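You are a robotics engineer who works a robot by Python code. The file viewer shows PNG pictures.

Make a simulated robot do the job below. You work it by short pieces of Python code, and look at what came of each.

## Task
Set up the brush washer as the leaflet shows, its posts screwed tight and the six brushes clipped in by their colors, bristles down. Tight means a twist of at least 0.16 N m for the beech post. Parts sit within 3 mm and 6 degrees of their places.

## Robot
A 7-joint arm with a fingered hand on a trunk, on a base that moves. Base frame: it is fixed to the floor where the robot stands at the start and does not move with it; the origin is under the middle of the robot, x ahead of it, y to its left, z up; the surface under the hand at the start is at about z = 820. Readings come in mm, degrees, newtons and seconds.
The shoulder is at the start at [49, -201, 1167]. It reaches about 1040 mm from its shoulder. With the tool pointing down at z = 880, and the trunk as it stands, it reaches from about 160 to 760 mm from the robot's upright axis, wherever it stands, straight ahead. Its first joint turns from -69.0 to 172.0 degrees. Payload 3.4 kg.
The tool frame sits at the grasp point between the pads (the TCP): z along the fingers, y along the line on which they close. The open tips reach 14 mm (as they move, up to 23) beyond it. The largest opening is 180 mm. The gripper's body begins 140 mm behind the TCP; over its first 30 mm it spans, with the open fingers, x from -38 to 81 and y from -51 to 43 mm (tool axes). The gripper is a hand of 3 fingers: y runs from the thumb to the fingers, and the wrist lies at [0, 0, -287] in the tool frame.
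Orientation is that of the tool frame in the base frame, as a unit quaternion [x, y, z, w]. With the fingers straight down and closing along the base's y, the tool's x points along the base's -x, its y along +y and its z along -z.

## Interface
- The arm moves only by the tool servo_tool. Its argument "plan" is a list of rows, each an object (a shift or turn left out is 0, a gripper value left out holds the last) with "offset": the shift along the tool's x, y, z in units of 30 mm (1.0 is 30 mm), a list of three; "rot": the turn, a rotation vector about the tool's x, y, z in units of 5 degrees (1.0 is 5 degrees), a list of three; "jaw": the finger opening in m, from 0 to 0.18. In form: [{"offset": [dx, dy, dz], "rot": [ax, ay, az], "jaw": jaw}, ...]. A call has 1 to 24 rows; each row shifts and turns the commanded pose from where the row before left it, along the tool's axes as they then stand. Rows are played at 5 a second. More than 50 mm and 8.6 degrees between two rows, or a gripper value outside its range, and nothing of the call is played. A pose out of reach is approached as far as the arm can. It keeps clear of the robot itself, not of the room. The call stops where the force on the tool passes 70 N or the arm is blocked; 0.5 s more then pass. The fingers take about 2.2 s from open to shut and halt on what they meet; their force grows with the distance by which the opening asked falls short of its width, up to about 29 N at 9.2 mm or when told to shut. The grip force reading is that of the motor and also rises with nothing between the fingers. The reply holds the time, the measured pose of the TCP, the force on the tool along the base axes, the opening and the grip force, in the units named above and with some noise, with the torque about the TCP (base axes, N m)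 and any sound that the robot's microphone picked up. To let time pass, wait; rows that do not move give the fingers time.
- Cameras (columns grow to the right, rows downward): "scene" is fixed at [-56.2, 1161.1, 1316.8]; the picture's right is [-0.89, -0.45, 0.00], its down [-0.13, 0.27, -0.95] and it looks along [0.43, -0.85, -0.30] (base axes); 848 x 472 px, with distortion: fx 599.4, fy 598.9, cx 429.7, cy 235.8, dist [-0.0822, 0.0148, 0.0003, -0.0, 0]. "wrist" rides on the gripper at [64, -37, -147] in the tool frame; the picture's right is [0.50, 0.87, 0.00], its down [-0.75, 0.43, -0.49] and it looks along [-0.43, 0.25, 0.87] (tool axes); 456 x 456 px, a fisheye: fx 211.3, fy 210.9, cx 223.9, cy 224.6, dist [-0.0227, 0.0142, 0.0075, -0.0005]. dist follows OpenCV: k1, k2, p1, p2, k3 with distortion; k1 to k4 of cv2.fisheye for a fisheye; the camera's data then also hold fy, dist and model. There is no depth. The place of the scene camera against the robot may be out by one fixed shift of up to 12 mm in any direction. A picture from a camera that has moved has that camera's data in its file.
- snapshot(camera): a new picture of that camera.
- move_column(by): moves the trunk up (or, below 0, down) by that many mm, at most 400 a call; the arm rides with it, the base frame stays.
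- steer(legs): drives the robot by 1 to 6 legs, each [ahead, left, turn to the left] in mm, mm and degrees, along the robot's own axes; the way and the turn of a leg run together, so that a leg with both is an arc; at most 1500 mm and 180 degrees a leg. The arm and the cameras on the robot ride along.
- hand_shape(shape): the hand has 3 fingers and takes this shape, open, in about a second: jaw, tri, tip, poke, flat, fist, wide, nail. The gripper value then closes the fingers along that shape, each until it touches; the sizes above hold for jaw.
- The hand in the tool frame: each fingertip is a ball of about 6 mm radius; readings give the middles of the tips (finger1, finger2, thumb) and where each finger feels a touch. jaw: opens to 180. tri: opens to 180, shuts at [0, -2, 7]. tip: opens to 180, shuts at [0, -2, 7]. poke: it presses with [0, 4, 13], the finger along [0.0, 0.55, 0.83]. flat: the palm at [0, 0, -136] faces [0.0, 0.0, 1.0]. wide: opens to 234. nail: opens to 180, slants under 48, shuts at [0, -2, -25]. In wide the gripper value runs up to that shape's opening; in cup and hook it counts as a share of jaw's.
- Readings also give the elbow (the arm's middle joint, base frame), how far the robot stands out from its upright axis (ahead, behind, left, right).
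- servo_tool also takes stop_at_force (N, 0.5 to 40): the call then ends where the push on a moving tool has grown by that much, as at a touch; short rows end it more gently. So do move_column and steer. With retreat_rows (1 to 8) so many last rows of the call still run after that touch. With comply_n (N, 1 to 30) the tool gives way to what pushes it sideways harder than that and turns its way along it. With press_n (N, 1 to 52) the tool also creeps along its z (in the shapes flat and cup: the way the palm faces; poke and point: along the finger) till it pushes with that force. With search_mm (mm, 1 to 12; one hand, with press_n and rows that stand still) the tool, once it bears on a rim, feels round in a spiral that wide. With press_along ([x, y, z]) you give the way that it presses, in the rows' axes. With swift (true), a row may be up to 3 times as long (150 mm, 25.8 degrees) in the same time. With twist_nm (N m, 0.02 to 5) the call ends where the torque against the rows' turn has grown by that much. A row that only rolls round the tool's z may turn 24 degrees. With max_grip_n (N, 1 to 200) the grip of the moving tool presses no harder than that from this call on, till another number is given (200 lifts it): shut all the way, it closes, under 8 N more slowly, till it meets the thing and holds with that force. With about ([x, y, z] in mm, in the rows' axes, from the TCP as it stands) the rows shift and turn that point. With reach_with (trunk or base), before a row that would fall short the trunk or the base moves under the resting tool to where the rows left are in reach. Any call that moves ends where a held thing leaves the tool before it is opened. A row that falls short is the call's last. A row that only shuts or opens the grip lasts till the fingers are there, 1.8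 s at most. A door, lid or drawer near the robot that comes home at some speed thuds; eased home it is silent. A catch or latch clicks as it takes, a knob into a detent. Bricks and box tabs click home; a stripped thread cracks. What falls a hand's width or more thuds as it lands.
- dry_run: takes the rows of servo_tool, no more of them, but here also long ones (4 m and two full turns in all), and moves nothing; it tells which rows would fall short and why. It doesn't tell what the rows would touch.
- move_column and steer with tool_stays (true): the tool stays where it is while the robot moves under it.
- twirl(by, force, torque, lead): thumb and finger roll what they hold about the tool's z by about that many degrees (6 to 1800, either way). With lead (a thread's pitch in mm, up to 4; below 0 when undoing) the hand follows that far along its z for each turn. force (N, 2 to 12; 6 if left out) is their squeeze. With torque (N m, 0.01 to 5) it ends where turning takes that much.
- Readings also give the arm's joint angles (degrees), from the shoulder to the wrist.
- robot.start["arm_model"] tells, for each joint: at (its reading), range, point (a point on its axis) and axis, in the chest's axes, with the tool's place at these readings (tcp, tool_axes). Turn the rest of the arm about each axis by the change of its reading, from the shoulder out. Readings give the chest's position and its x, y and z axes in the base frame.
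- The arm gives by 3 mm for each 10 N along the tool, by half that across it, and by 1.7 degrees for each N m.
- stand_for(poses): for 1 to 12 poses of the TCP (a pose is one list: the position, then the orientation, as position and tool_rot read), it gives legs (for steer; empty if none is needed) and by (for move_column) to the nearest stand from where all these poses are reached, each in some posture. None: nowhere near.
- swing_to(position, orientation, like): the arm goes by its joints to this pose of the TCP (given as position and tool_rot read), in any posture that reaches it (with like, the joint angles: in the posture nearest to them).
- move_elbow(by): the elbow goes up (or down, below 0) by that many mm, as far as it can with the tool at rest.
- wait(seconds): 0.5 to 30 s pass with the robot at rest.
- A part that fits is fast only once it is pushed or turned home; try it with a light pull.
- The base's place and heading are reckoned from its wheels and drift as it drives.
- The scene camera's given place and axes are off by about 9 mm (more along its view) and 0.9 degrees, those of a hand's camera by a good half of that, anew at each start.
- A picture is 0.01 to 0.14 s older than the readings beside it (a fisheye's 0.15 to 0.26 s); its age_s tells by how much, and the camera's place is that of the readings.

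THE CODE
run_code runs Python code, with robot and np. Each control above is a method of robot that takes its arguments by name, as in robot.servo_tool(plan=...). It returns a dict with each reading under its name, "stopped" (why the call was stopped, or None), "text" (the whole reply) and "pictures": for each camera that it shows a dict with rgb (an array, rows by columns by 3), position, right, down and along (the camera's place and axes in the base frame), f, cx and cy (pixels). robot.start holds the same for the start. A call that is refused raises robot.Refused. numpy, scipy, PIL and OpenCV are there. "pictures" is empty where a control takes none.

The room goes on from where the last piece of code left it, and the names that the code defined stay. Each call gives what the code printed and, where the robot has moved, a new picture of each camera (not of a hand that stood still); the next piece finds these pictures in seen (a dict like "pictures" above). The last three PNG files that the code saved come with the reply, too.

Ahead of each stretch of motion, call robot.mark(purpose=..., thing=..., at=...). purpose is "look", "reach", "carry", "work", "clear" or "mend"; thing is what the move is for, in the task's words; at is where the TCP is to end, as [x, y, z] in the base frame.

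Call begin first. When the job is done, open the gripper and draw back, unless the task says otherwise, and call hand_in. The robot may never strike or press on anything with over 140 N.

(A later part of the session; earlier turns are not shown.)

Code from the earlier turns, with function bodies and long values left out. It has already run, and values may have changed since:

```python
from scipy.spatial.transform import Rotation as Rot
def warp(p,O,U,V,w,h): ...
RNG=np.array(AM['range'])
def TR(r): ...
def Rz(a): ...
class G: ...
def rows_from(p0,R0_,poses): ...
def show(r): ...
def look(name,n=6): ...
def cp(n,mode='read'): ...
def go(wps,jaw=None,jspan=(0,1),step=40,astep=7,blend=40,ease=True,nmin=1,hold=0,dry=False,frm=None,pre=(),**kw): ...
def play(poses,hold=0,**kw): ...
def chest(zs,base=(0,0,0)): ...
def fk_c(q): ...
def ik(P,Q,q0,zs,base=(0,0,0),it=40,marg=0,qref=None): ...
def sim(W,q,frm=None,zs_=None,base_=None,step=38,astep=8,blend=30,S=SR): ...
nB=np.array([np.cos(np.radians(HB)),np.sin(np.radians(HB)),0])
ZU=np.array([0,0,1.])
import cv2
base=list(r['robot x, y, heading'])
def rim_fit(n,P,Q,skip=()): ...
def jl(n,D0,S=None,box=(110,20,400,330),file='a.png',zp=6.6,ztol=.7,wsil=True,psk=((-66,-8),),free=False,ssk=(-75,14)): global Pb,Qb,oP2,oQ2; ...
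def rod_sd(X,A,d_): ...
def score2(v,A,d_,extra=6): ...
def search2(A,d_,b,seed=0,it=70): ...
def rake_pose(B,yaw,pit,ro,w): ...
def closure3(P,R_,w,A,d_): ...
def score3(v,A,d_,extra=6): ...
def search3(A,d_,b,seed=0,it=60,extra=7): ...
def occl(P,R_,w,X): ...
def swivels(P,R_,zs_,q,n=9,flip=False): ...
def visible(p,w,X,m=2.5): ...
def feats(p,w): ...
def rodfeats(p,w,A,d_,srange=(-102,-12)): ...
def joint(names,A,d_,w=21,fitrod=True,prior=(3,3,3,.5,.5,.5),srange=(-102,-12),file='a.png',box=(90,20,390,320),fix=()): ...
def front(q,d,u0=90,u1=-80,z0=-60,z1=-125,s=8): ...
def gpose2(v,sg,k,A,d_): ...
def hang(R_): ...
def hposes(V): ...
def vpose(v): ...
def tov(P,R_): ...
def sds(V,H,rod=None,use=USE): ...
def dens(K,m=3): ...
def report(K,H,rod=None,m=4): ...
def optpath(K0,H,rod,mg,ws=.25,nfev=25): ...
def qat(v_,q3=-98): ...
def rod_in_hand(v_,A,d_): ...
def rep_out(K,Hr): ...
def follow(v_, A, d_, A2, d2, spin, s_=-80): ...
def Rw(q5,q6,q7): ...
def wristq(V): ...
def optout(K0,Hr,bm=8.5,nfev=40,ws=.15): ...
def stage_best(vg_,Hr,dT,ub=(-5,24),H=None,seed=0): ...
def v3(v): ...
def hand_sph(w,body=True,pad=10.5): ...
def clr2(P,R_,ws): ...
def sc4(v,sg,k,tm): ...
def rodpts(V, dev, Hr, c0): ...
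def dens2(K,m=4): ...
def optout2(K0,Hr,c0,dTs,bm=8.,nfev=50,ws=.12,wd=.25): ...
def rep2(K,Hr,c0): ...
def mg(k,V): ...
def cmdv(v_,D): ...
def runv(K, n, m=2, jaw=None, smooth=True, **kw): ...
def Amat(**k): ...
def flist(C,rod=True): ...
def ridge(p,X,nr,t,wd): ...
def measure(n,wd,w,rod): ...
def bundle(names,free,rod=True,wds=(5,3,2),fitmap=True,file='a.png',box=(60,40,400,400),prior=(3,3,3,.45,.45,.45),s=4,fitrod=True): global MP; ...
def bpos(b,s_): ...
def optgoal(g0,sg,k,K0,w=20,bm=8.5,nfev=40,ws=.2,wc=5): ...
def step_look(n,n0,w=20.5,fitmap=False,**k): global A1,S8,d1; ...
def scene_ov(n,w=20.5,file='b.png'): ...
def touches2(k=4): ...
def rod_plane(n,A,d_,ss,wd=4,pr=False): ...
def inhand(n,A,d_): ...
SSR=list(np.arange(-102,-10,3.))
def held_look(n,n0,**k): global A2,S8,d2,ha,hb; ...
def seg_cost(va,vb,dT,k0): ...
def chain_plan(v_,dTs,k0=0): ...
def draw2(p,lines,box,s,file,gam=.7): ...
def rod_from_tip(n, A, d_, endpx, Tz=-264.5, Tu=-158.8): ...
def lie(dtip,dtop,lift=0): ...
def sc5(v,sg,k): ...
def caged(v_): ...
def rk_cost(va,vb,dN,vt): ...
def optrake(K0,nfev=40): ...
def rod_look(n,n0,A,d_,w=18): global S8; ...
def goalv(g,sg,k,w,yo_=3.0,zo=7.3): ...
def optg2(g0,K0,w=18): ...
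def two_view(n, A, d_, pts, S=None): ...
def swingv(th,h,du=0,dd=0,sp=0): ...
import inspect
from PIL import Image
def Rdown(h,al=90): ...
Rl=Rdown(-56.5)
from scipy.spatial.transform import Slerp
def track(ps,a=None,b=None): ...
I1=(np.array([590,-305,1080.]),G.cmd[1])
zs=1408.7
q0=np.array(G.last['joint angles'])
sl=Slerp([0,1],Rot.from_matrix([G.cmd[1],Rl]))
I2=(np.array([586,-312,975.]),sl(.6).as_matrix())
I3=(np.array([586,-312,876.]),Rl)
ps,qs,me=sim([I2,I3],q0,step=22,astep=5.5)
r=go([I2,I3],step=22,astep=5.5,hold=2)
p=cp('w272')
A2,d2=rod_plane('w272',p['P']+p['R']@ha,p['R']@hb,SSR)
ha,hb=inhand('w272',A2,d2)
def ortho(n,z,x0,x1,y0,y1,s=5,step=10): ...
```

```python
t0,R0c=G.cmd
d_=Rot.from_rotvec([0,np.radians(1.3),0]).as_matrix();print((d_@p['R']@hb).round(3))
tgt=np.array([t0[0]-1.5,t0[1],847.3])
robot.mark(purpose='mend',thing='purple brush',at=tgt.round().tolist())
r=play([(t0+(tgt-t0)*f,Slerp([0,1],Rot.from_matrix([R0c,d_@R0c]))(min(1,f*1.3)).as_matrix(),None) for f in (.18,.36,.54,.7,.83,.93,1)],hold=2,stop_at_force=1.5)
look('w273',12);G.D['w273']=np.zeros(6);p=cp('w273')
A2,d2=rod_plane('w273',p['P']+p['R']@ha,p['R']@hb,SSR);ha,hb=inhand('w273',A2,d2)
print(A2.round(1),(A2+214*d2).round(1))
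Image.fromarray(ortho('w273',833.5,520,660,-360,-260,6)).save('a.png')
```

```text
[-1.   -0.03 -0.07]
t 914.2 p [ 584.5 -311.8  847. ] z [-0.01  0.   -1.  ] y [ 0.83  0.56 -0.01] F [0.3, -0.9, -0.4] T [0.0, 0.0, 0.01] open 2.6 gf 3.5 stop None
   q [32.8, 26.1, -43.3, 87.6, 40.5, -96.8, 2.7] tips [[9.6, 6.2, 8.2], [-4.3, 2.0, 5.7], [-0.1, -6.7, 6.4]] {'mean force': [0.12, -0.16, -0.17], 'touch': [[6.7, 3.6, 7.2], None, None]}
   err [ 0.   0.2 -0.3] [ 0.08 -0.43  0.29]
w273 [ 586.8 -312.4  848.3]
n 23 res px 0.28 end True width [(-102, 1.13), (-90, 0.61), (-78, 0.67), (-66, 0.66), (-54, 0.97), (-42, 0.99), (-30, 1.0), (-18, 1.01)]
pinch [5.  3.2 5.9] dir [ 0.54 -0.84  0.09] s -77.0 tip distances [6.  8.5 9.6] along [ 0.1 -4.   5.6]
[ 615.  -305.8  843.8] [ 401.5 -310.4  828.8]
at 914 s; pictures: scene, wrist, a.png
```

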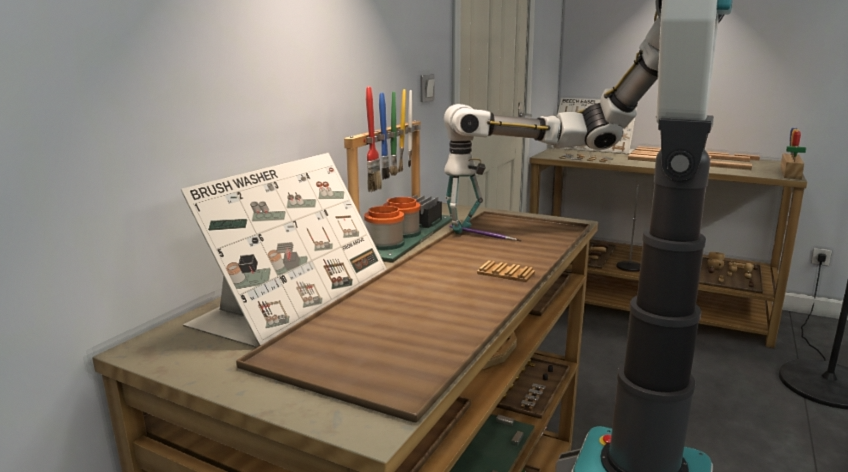

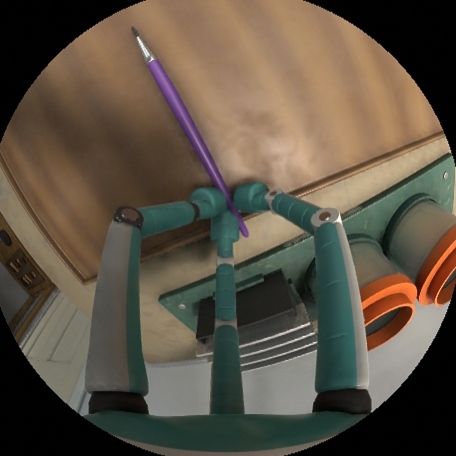

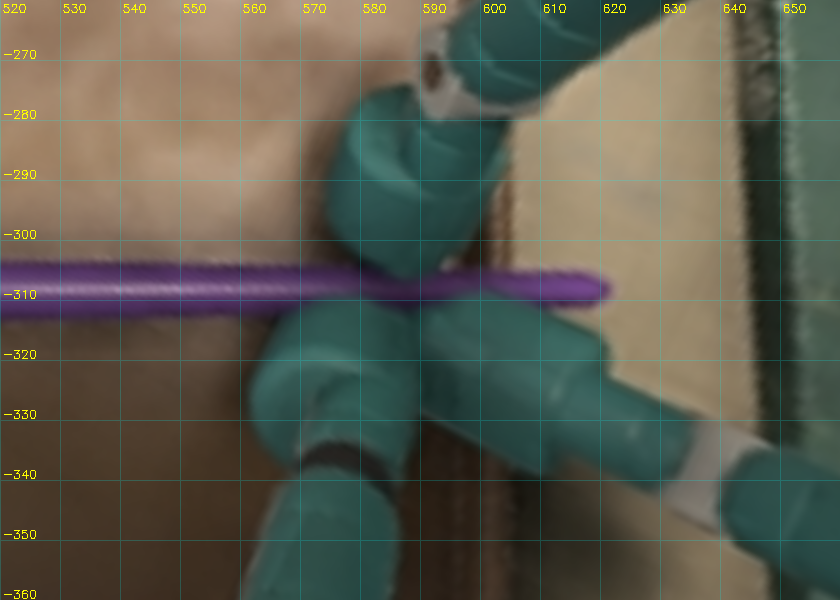

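```python
robot.mark(purpose='clear',thing='purple brush',at=G.cmd[0].round().tolist())
for g in (3,1):
    r=play([(G.cmd[0],G.cmd[1],0.)],hold=2,max_grip_n=g)
    print(r['text'])
```

```text
t 914.9 p [ 584.3 -311.8  846.9] z [-0.01  0.   -1.  ] y [ 0.83  0.56 -0.01] F [-0.6, -0.2, -0.1] T [-0.01, -0.03, -0.01] open 2.0 gf 3.0 stop None
   q [32.8, 26.1, -43.3, 87.6, 40.5, -96.8, 2.7] tips [[9.7, 7.7, 8.5], [-4.7, 1.8, 7.2], [0.4, -6.9, 7.3]] {'mean force': [0.12, 0.03, 0.03], 'touch': [[7.1, 3.6, 7.8], [-2.2, 1.4, 7.2], [0.4, -2.8, 6.2]]}
   err [-0.2  0.2 -0.4] [ 0.08 -0.43  0.29]
time_s: 914.9
position: [584.3, -311.8, 846.9]
tool_rot: [0.471, 0.882, -0.003, -0.007]
force: [-0.6, -0.2, -0.1]
mean force: [0.12, 0.03, 0.03]
wrist_torque: [-0.01, -0.03, -0.01]
opening: 2.0
gripper_force: 3.0
shape: jaw
fingertips: [[9.7, 7.7, 8.5], [-4.7, 1.8, 7.2], [0.4, -6.9, 7.3]]
touch: [[7.1, 3.6, 7.8], [-2.2, 1.4, 7.2], [0.4, -2.8, 6.2]]
joint angles: [32.8, 26.1, -43.3, 87.6, 40.5, -96.8, 2.7]
elbow: [249.9, -449.4, 1123.1]
joints allow a turn about the tool's z of: [220.0, -190.0]
trunk travel left (down, up): [-516.0, 27.0]
robot x, y, heading: [19.9, -104.6, -0.2]
stands out: [626.0, 277.0, 265.0, 441.0]
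chest position: [23.0, -103.1, 1410.5]
chest axes: [[1.0, -0.0061, -0.0032], [0.0061, 1.0, 0.0037], [0.0032, -0.0037, 1.0]]
t 916.0 p [ 584.3 -311.9  847. ] z [-0.01  0.   -1.  ] y [ 0.83  0.56 -0.01] F [0.2, 0.4, -0.1] T [0.01, -0.01, 0.03] open 3.0 gf 0.5 stop None
   q [32.8, 26.1, -43.3, 87.6, 40.5, -96.8, 2.7] tips [[10.6, 7.0, 7.9], [-6.1, 1.6, 7.1], [0.4, -6.9, 7.3]] {'mean force': [-0.1, -0.25, -0.34], 'touch': [[6.9, 3.6, 7.6], [-2.8, 1.6, 7.0], [0.3, -3.6, 7.0]]}
   err [-0.2  0.1 -0.3] [ 0.08 -0.43  0.29]
time_s: 916.0
position: [584.3, -311.9, 847.0]
tool_rot: [0.471, 0.882, -0.003, -0.007]
force: [0.2, 0.4, -0.1]
mean force: [-0.1, -0.25, -0.34]
wrist_torque: [0.01, -0.01, 0.03]
opening: 3.0
gripper_force: 0.5
shape: jaw
fingertips: [[10.6, 7.0, 7.9], [-6.1, 1.6, 7.1], [0.4, -6.9, 7.3]]
touch: [[6.9, 3.6, 7.6], [-2.8, 1.6, 7.0], [0.3, -3.6, 7.0]]
joint angles: [32.8, 26.1, -43.3, 87.6, 40.5, -96.8, 2.7]
elbow: [248.6, -452.3, 1124.2]
joints allow a turn about the tool's z of: [220.0, -190.0]
trunk travel left (down, up): [-516.0, 27.0]
robot x, y, heading: [19.9, -104.6, -0.2]
stands out: [627.0, 277.0, 265.0, 441.0]
chest position: [23.0, -103.1, 1410.5]
chest axes: [[1.0, -0.0061, -0.0032], [0.0061, 1.0, 0.0037], [0.0032, -0.0037, 1.0]]
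at 916 s; pictures: scene, wrist
```

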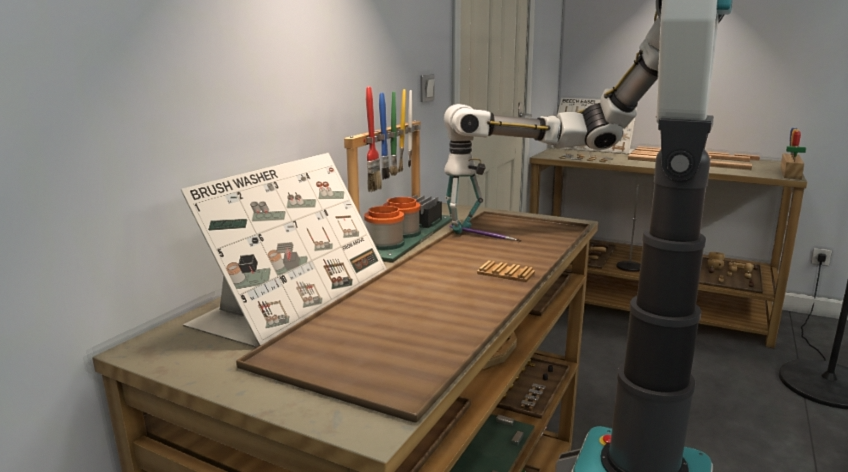

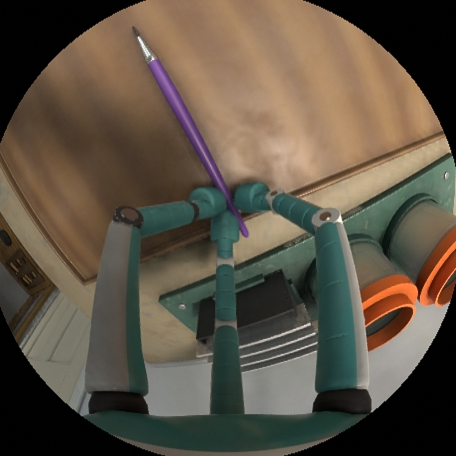

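```python
r=play([(G.cmd[0],G.cmd[1],.020)],hold=3)
print([l for l in r['text'].split('\n') if 'sound' in l or 'heard' in l])
look('w274',16);G.D['w274']=np.zeros(6);p=cp('w274')
Image.fromarray(ortho('w274',834,390,640,-360,-260,5)).save('a.png')
```

```text
t 917.8 p [ 584.2 -311.8  847.1] z [-0.01  0.   -1.  ] y [ 0.83  0.56 -0.01] F [-0.8, -0.9, -0.1] T [0.0, 0.0, 0.0] open 19.5 gf 0.0 stop None
   q [32.8, 26.1, -43.3, 87.6, 40.5, -96.8, 2.7] tips [[14.9, 8.1, 7.0], [-13.5, 7.7, 7.2], [0.0, -15.9, 8.1]] {'mean force': [-0.24, -0.16, -0.07], 'touch': [None, [-12.6, 11.3, 14.1], None]}
   err [-0.3  0.2 -0.2] [ 0.08 -0.43  0.29]
[]
w274 [ 586.5 -312.5  848.4]
at 918 s; pictures: scene, wrist, a.png
```

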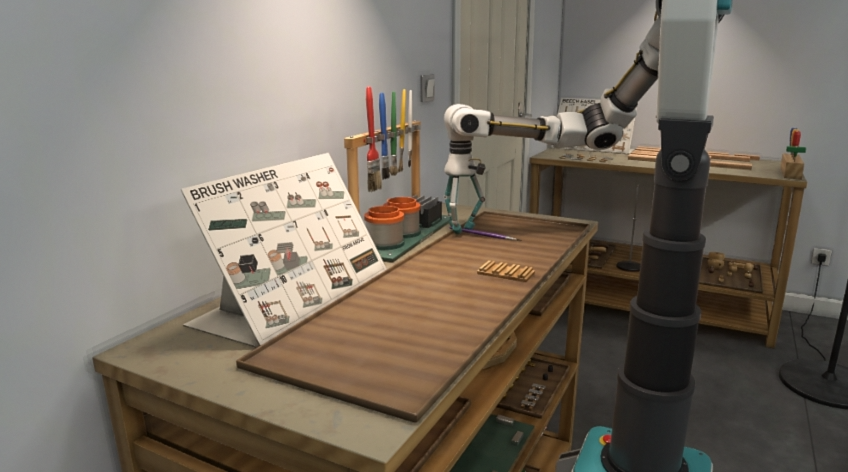

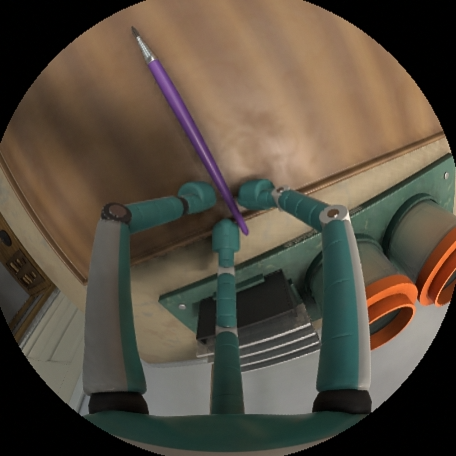

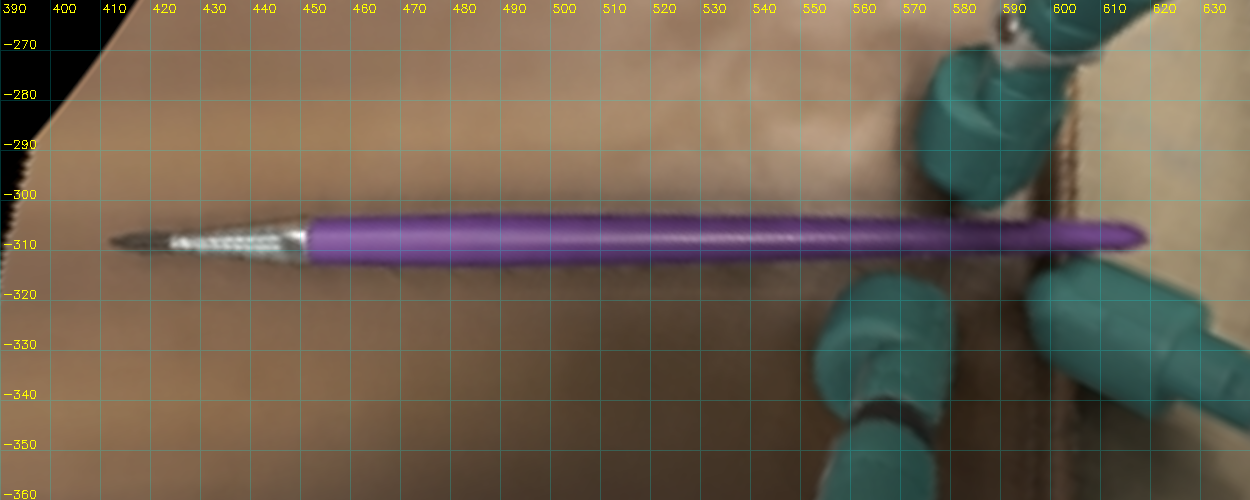

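```python
def lay_frame(xm,y,head=0.):
    x=Rz(head)@np.array([-1,0,-.045]);x/=np.linalg.norm(x);yv=np.cross(-ZU,x);yv/=np.linalg.norm(yv)
    return np.array([xm,y,832.2]),np.stack([x,yv,np.cross(x,yv)],1)
P1,Q1=rim_fit('w274',*lay_frame(509,-307.5));print(Q1[:,0])
for n in('w245','w246'):
    Pq,Qq=rim_fit(n,*lay_frame(506,-312.5),skip=((-66,-8),));pp=cp(n);print(pp['P'].round(1),(pp['R'].T@(Pq-pp['P'])).round(1),G.pics[n]['tips'].tolist())
print(cp('w274')['P'],G.cmd[0])
```

```text
w274 middle [ 510.6 -308.1  832.3] angles [-47.93   3.43] pinch (np.float64(-82.4), array([ 0. ,  9.7, 11.5])) res 0.09 17 top [-106.5]
[-1.   -0.01 -0.04]
w245 middle [ 506.2 -313.7  832.2] angles [-0.51  0.63] pinch (np.float64(-39.0), array([ 0. , -2.7,  9.8])) res 0.09 10 top [-108.3]
[ 544.9 -310.7  843.7] [39.  -3.  10.2] [[16.0, 8.8, 7.4], [-15.9, 10.5, 8.2], [-0.4, -19.1, 6.8]]
w246 middle [ 505.7 -312.   832.2] angles [0.43 0.64] pinch (np.float64(-38.7), array([ 0. , -2.8,  8.3])) res 0.12 10 top [-108.2]
[ 544.  -309.5  842.2] [38.7 -2.5  8.7] [[5.8, 4.9, 7.0], [-4.6, 5.5, 6.5], [0.1, -12.2, 7.1]]
[ 585.02 -312.4   847.63] [ 584.5 -312.   847.3]
at 918 s; pictures: none, as the robot has not moved
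```

```python
t0,R0c=G.cmd
Rg=Rdown(0.6,88)
tg=np.array([548.6,-305.0,846.0])
sl=Slerp([0,1],Rot.from_matrix([R0c,Rg]))
pts=[(0,0,853,0),(.06,.05,858,.06),(.2,.2,860,.2),(.35,.35,861,.35),(.5,.5,861,.5),(.65,.65,861,.65),(.8,.8,860,.8),(.93,.93,858,.94),(1,1,853,1),(1,1,848.5,1),(1,1,846,1)]
ps=[(np.array([t0[0]+(tg[0]-t0[0])*a,t0[1]+(tg[1]-t0[1])*b,z]),sl(f).as_matrix(),.026 if i>=2 else None) for i,(a,b,z,f) in enumerate(pts)]
print(robot.dry_run(plan=rows_from(t0,R0c,ps))['text'][:80])
robot.mark(purpose='reach',thing='purple brush',at=[549,-305,842])
r=play(ps,hold=1)
look('w275',16);G.D['w275']=np.zeros(6)
P1,Q1=rim_fit('w275',P1,Q1,skip=((-66,-8),));pp=cp('w275');print(pp['P'].round(1),(pp['R'].T@(P1-pp['P'])).round(1))
Image.fromarray(ortho('w275',834,400,640,-360,-260,5)).save('a.png')
```

```text
every row is in reach
fingertips at the last pose, as now bent (base frame): [[5
t 920.4 p [ 548.  -305.6  846.7] z [ 0.04  0.   -1.  ] y [-0.02  1.    0.  ] F [0.3, 0.5, 0.1] T [-0.02, 0.0, 0.05] open 23.9 gf 0.1 stop None
   q [33.1, 35.9, -54.6, 99.4, 45.2, -90.2, -42.8] tips [[16.5, 8.8, 7.7], [-15.7, 8.9, 7.6], [0.1, -18.5, 7.6]] {}
   err [-0.6 -0.6  0.7] [ 0.1  -0.06  0.32]
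w275 [ 548.6 -304.6  847.7]
w275 middle [ 510.1 -308.   832.2] angles [-0.09  0.55] pinch (np.float64(-38.8), array([ 0. , -1.9, 13.1])) res 0.1 10 top [-106.1]
[ 548.3 -305.5  847.1] [38.8 -2.  13.5]
at 920 s; pictures: scene, wrist, a.png
```

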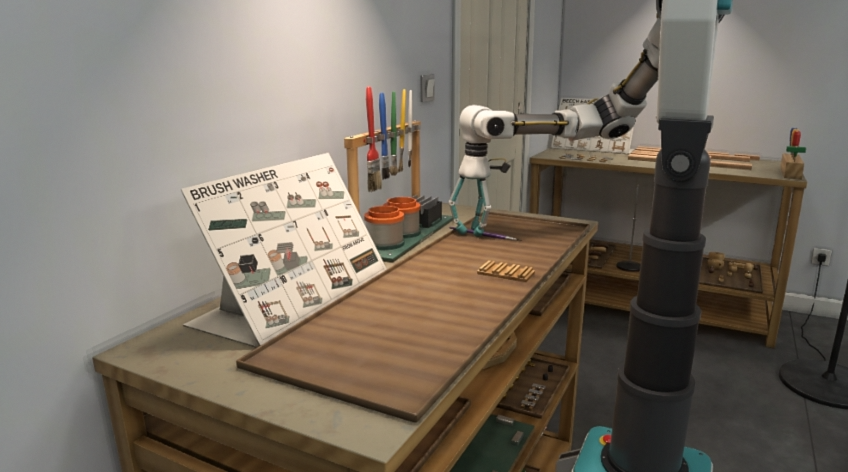

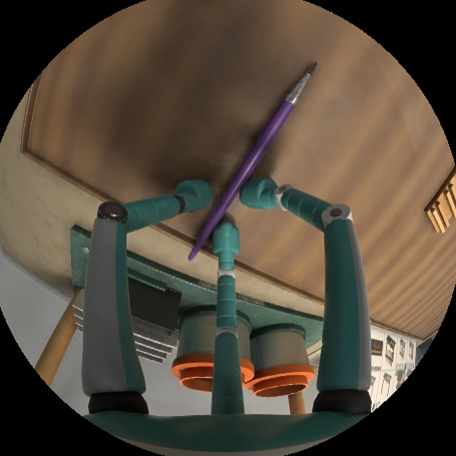

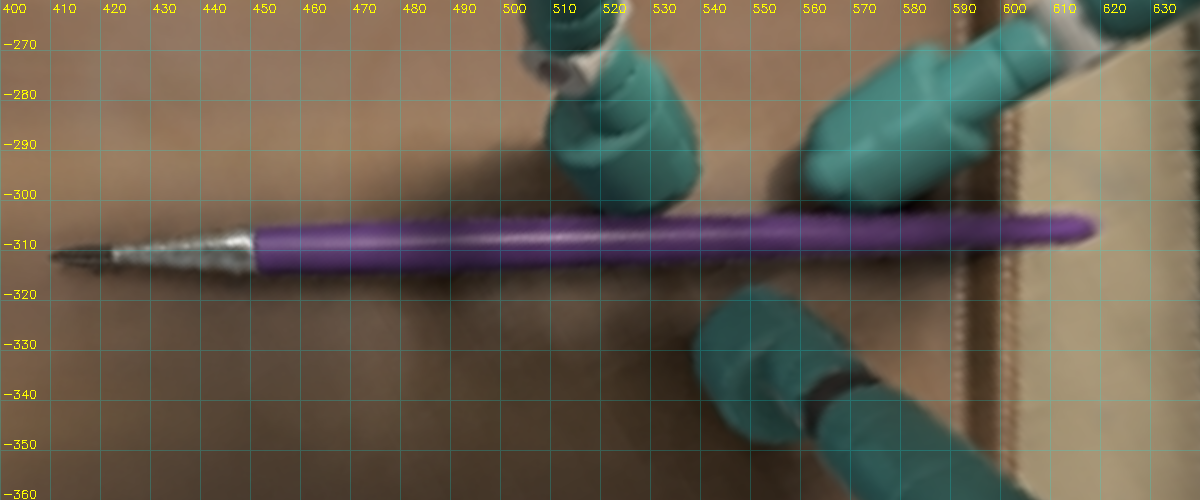

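```python
t0,R0c=G.cmd
tg=t0+np.array([0,1.2,0]);tg[2]=841.6
r=play([(t0+(tg-t0)*.6,R0c,None),(tg,R0c,None)],hold=2)
zz=TR(r)[0][2]
if 841.0<zz<842.8:
    r=play([(G.cmd[0],G.cmd[1],0.)],hold=2,max_grip_n=5)
look('w276',16);G.D['w276']=np.zeros(6)
P1,Q1=rim_fit('w276',P1,Q1,skip=((-66,-8),));pp=cp('w276');print(pp['P'].round(1),(pp['R'].T@(P1-pp['P'])).round(1))
Image.fromarray(ortho('w276',834,400,640,-360,-260,5)).save('a.png')
```

```text
t 921.2 p [ 548.3 -305.1  842.2] z [ 0.04  0.   -1.  ] y [-0.01  1.    0.  ] F [-0.3, -0.4, -0.1] T [0.03, -0.02, -0.02] open 23.9 gf 0.1 stop None
   q [32.9, 35.7, -54.7, 98.9, 44.9, -89.7, -42.9] tips [[16.5, 8.8, 7.7], [-15.7, 8.9, 7.6], [0.1, -18.5, 7.6]] {'mean force': [-0.05, 0.27, -0.06]}
   err [-0.3 -1.3  0.6] [ 0.22 -0.06  0.09]
t 922.9 p [ 548.2 -305.2  842.2] z [ 0.04  0.   -1.  ] y [-0.01  1.    0.  ] F [0.2, -0.1, -0.9] T [-0.02, 0.03, 0.01] open 6.5 gf 4.3 stop None
   q [32.9, 35.7, -54.7, 98.9, 44.9, -89.8, -42.9] tips [[5.1, 4.2, 7.2], [-5.6, 4.1, 7.0], [0.1, -10.9, 7.7]] {'mean force': [0.13, -0.35, -0.05], 'touch': [[2.8, 2.2, 7.3], [-3.8, 2.9, 7.6], [0.5, -6.6, 7.5]]}
   err [-0.4 -1.4  0.6] [ 0.1  -0.06  0.09]
w276 [ 547.3 -303.5  843.2]
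w276 middle [ 509.5 -307.8  832.2] angles [-0.23  0.54] pinch (np.float64(-38.7), array([ 0. , -2.3,  8.6])) res 0.08 10 top [-108.7]
[ 547.8 -304.8  842.6] [38.7 -2.5  9. ]
at 923 s; pictures: scene, wrist, a.png
```

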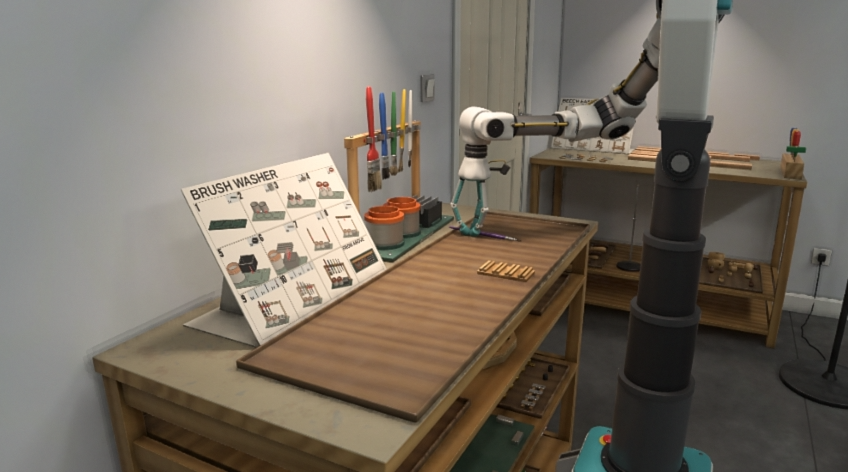

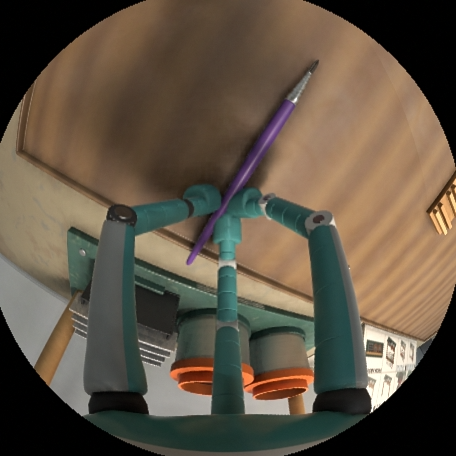

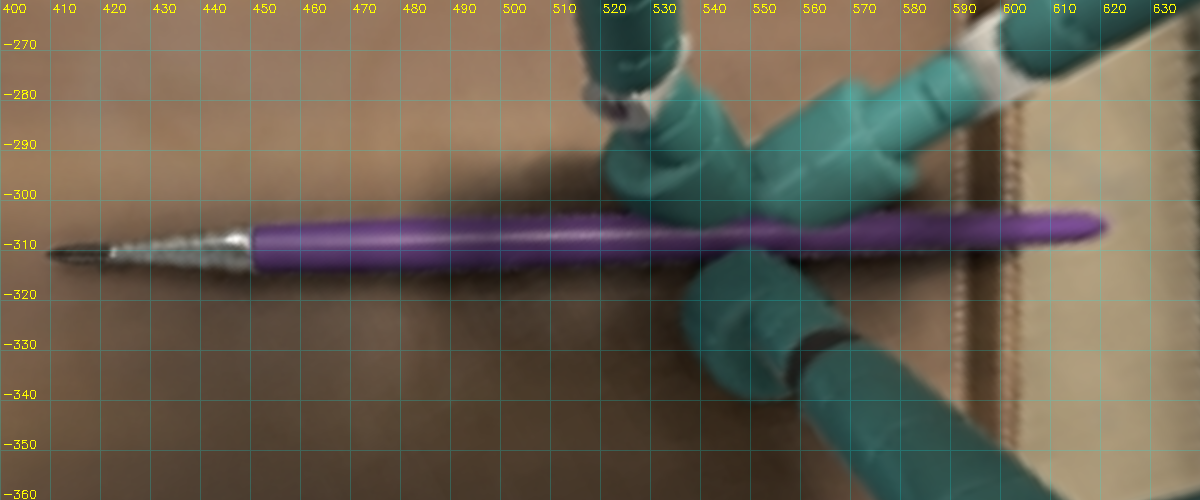

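```python
for k in range(247,256):
    n='w%d'%k;p_=G.pics[n];print(n,np.round(p_['tp'],1).tolist(),np.round(p_['tR'][:,2],3).tolist(),np.round(p_['tR'][:,0],3).tolist(),np.round(p_['q']).astype(int).tolist(),'D',np.round(G.D.get(n,np.zeros(6)),1).tolist(),p_['tips'].tolist())
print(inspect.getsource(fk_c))
ims=[np.array(Image.fromarray(G.pics['w%d'%k]['rgb'][60:340,100:380]).resize((560,560),Image.LANCZOS)) for k in range(248,254)]
Image.fromarray(np.r_[np.concatenate(ims[:3],1),np.concatenate(ims[3:],1)]).save('a.png')
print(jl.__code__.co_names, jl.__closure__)
```

```text
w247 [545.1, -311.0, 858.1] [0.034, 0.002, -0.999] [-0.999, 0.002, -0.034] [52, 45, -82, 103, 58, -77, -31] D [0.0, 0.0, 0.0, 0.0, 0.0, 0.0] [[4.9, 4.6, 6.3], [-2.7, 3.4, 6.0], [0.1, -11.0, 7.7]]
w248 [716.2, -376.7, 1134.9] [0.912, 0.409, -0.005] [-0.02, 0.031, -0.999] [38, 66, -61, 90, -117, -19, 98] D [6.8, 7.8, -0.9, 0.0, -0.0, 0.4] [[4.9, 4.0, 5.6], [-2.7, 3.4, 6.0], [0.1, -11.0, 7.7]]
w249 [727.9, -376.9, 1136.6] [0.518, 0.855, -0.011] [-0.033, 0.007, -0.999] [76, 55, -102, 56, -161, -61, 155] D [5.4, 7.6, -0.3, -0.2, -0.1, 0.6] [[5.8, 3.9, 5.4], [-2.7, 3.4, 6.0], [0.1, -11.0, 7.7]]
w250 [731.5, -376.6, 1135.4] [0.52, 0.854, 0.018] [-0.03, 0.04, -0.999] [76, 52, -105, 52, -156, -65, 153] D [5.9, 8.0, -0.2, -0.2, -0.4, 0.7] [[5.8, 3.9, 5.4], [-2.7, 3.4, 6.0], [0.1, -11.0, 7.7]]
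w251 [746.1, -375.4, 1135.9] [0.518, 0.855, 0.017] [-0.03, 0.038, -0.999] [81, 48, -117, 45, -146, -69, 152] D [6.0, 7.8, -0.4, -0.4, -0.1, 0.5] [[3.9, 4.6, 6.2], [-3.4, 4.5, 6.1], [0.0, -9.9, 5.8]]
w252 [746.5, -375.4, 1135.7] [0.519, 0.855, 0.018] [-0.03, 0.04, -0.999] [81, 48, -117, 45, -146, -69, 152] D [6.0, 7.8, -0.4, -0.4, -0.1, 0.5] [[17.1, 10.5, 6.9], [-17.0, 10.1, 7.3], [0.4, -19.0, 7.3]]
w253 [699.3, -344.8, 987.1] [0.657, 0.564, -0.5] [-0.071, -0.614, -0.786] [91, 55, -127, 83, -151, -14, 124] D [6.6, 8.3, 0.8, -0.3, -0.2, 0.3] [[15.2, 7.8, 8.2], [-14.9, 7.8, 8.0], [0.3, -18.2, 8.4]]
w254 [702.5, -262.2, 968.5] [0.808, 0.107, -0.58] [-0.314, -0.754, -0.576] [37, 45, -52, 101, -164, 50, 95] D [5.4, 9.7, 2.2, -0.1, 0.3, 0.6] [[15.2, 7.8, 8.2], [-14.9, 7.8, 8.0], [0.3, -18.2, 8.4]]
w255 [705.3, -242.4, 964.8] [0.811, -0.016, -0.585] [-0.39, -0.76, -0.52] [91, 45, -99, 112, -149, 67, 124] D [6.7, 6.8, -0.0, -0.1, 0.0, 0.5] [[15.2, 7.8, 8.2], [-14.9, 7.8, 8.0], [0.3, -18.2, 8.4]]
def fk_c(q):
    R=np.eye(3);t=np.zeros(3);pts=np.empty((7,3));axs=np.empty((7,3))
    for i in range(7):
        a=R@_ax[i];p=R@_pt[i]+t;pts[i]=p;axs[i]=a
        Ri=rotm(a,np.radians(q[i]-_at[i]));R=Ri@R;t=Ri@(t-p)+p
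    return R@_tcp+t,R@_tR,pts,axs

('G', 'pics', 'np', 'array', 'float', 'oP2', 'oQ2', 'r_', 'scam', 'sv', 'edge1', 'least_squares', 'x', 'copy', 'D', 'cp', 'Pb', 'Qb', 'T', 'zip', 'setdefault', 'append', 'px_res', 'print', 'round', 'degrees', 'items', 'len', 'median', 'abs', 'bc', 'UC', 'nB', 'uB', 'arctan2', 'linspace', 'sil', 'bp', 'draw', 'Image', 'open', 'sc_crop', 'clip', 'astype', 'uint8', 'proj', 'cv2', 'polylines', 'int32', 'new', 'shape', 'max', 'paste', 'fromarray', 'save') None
at 923 s; pictures: a.png
```

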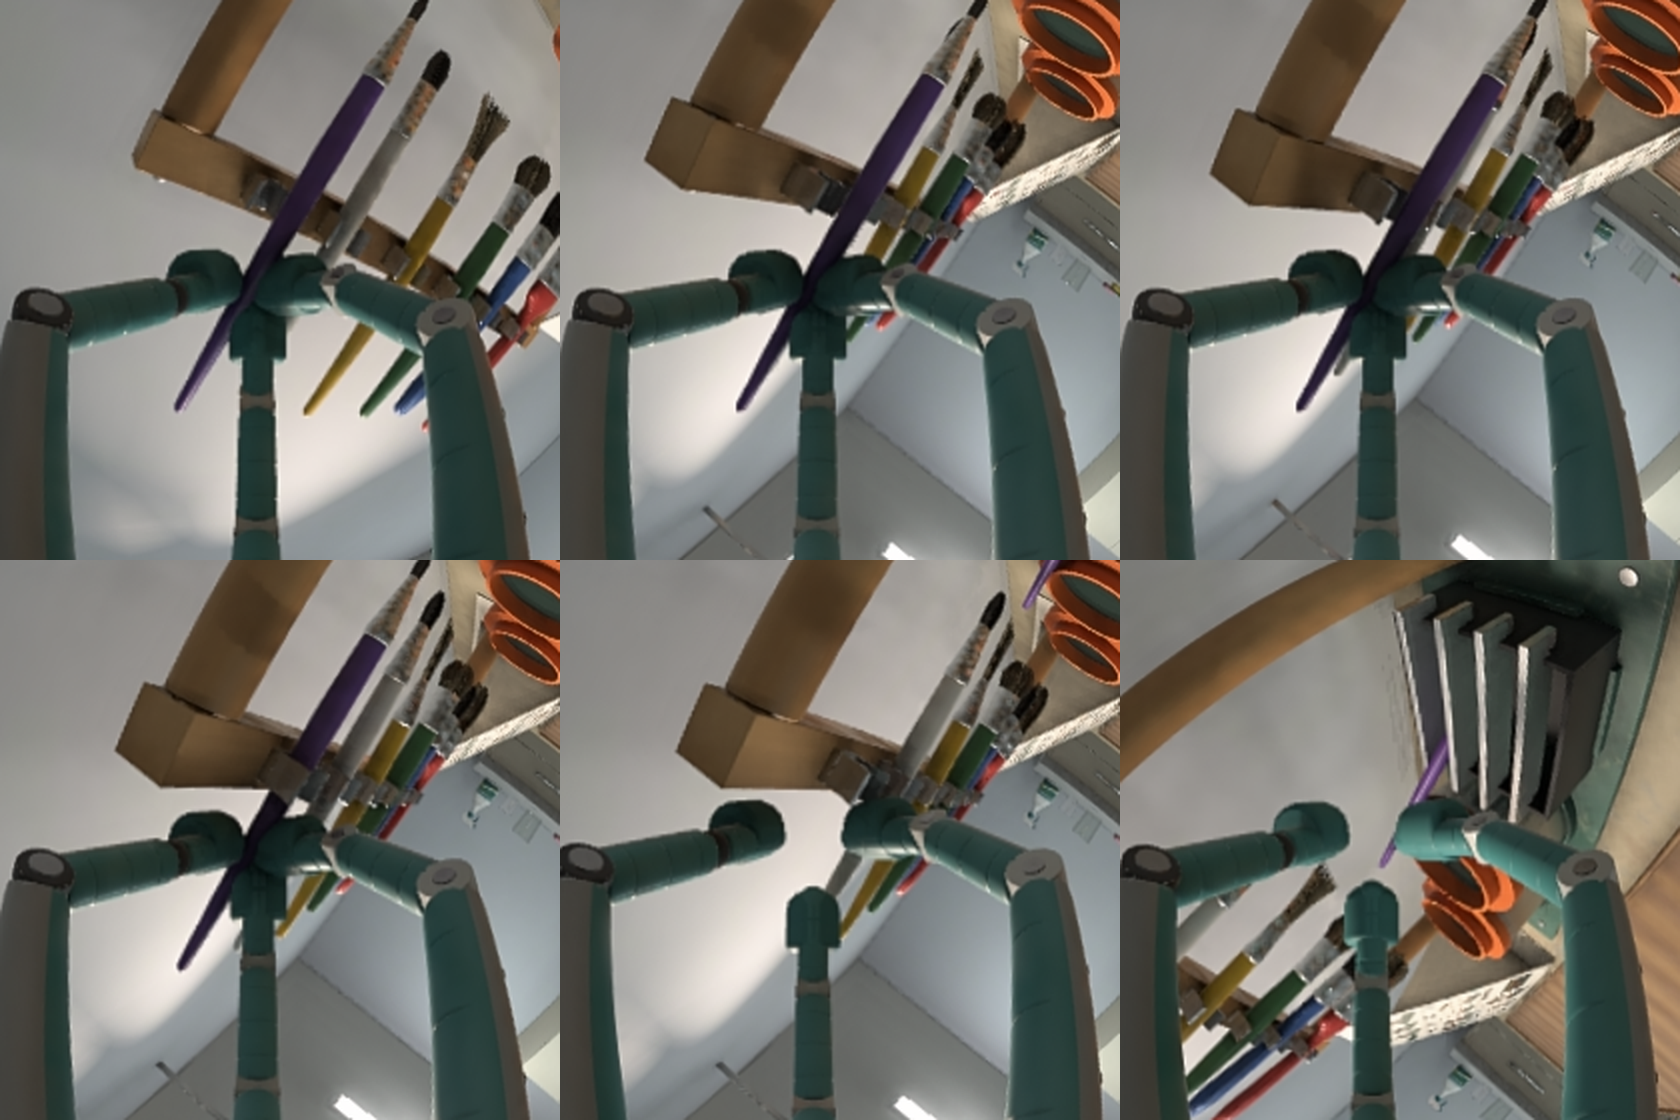

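```python
robot.mark(purpose='mend',thing='purple brush',at=G.cmd[0].round().tolist())
def gstep(n,g,jaw=0.,hold=2):
    global P1,Q1
    kw={} if g is None else dict(max_grip_n=g)
    r=play([(G.cmd[0],G.cmd[1],jaw)],hold=hold,**kw)
    look(n,16);G.D[n]=np.zeros(6);G.pics[n]['tp'],G.pics[n]['tR']=G.pics['w276']['tp'],G.pics['w276']['tR']
    for k in('position','right','down','along'): G.pics[n][k]=G.pics['w276'][k]
    P1,Q1=rim_fit(n,P1,Q1,skip=((-66,-8),));pp=cp(n);print('   in tool',(pp['R'].T@(P1-pp['P'])).round(2))
    return r
pp=cp('w276');print('   in tool',(pp['R'].T@(P1-pp['P'])).round(2))
r=gstep('w277',2.5)
r=gstep('w278',1)
```

```text
in tool [38.69 -2.5   8.98]
t 923.6 p [ 548.2 -305.2  842.2] z [ 0.04  0.   -1.  ] y [-0.01  1.    0.  ] F [-0.1, 0.6, -0.1] T [0.03, -0.01, 0.01] open 6.0 gf 2.8 stop None
   q [32.9, 35.7, -54.7, 98.9, 44.9, -89.8, -42.8] tips [[5.1, 4.2, 7.2], [-6.8, 4.2, 5.2], [0.1, -10.9, 7.7]] {'mean force': [-0.24, -0.01, 0.06], 'touch': [[3.2, 1.6, 6.6], [-4.0, 2.1, 7.1], [0.0, -7.7, 6.9]]}
   err [-0.4 -1.4  0.6] [ 0.1  -0.06  0.09]
w277 [ 547.3 -303.5  843.2]
w277 middle [ 509.4 -306.9  832.2] angles [0.14 0.54] pinch (np.float64(-38.8), array([ 0. , -1.7,  8.6])) res 0.1 10 top [-109.1]
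   in tool [38.79 -1.63  8.98]
t 924.8 p [ 548.2 -305.3  842.2] z [ 0.03  0.   -1.  ] y [-0.01  1.    0.  ] F [0.1, 0.3, 0.9] T [0.0, 0.0, 0.01] open 7.8 gf 0.9 stop None
   q [32.9, 35.7, -54.7, 98.9, 44.9, -89.8, -42.9] tips [[5.5, 3.9, 6.6], [-7.4, 4.6, 6.3], [0.5, -11.4, 7.1]] {'mean force': [-0.36, 0.19, 0.02], 'touch': [[3.8, 2.1, 7.7], [-5.2, 1.8, 7.7], [-0.1, -7.0, 7.7]]}
   err [-0.4 -1.5  0.6] [0.1  0.05 0.09]
w278 [ 547.3 -303.6  843.2]
w278 middle [ 509.3 -307.8  832.2] angles [-1.23  0.54] pinch (np.float64(-38.9), array([ 0. , -1.7,  8.6])) res 0.14 10 top [-108.4]
   in tool [38.86 -2.5   8.98]
at 925 s; pictures: scene, wrist
```

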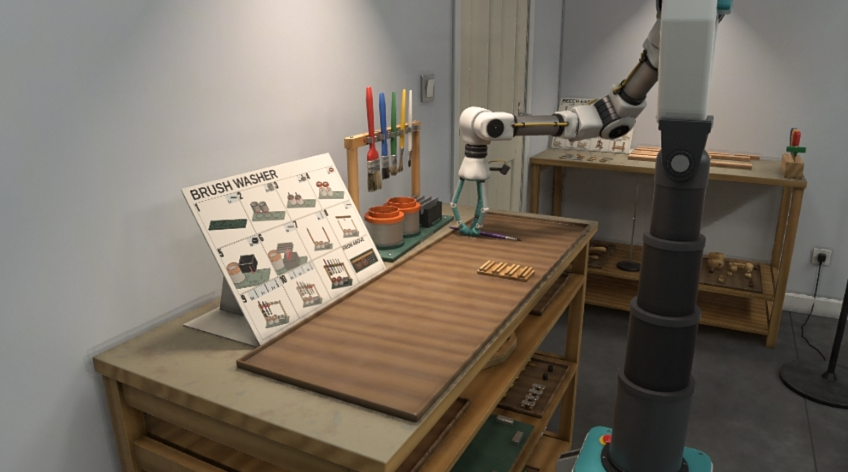

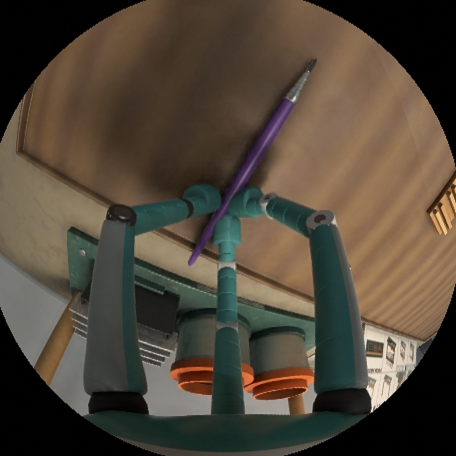

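```python
r=gstep('w279',None,jaw=.026,hold=3)
Image.fromarray(np.r_[ortho('w278',834,400,640,-340,-275,5),ortho('w279',834,400,640,-340,-275,5)]).save('a.png')
```

```text
t 926.6 p [ 548.2 -305.3  842.2] z [ 0.03  0.   -1.  ] y [-0.01  1.    0.  ] F [-1.3, 0.1, 0.3] T [0.01, 0.01, 0.03] open 25.9 gf 0.1 stop None
   q [32.9, 35.7, -54.7, 98.9, 44.9, -89.8, -42.9] tips [[16.0, 9.1, 6.9], [-16.7, 10.4, 6.1], [0.7, -18.2, 6.7]] {'mean force': [0.11, 0.01, -0.08]}
   err [-0.4 -1.5  0.6] [0.1  0.05 0.09]
w279 [ 547.3 -303.5  843.2]
w279 middle [ 509.3 -308.4  832.2] angles [-0.94  0.54] pinch (np.float64(-38.8), array([ 0. , -2.5,  8.6])) res 0.1 10 top [-107.5]
   in tool [38.84 -3.17  8.98]
at 927 s; pictures: scene, wrist, a.png
```

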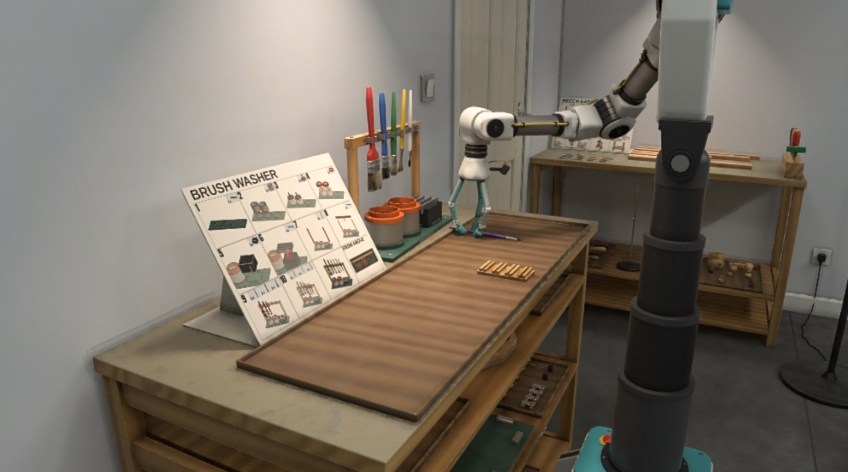

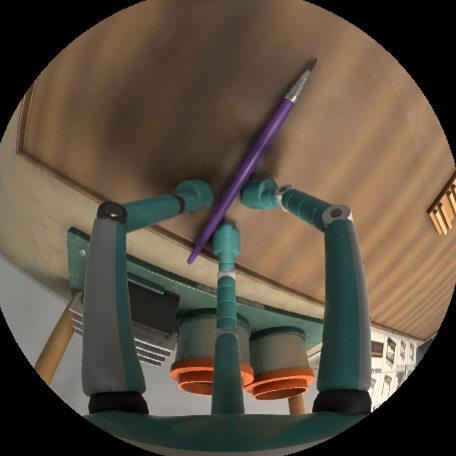

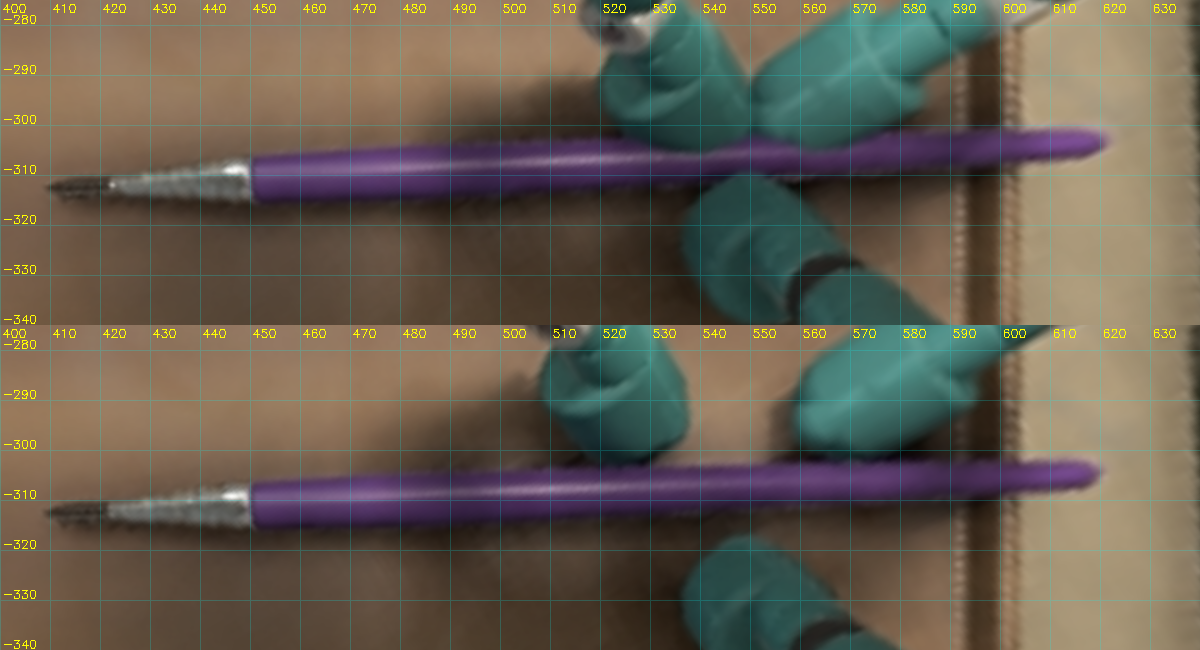

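```python
def fk_w(q,zs_=None):
    cp_,cA=chest(zs if zs_ is None else zs_,base);C=np.array(cA).T;p,R,pts,axs=fk_c(q);return cp_+C@p,C@R,cp_+pts@C.T
qn=np.array(G.last['joint angles']);Pn,Rn,_=fk_w(qn);print(Pn,TR(G.last)[0],Rot.from_matrix(Rn.T@TR(G.last)[1]).as_rotvec(degrees=True))
Pp,Rp=G.pics['w250']['tp'],G.pics['w250']['tR']
Ppre=Pp-nB*9
for q3 in(-45,-55,-65,-75,-85):
    old=RNG.copy();RNG[2]=[q3-.01,q3+.01]
    q,e=ik(Ppre,Rp,np.array([35,55,q3,70,20,60,-25.]),zs,base,it=100);RNG[:]=old;print(q.round(),round(e,1),'elbow',fk_w(q)[2][3].round())
print(G.last['elbow'],fk_w(qn)[2][3].round())
```

```text
[ 544.77 -309.14  843.32] [ 548.2 -305.3  842.2] [-0.43  0.08  0.18]
[ 36.  46. -45.  54. -17.  62. -19.] 0.1 elbow [ 222. -571. 1196.]
[ 40.  49. -55.  56.  -8.  60. -23.] 0.1 elbow [ 223. -584. 1214.]
[ 44.  52. -65.  58.   1.  59. -28.] 0.2 elbow [ 226. -594. 1232.]
[ 49.  54. -75.  60.   9.  59. -32.] 0.2 elbow [ 230. -601. 1250.]
[ 54.  55. -85.  62.  17.  59. -36.] 0.1 elbow [ 236. -607. 1268.]
[229.4, -504.3, 1145.0] [ 230. -512. 1145.]
at 927 s; pictures: none, as the robot has not moved
```

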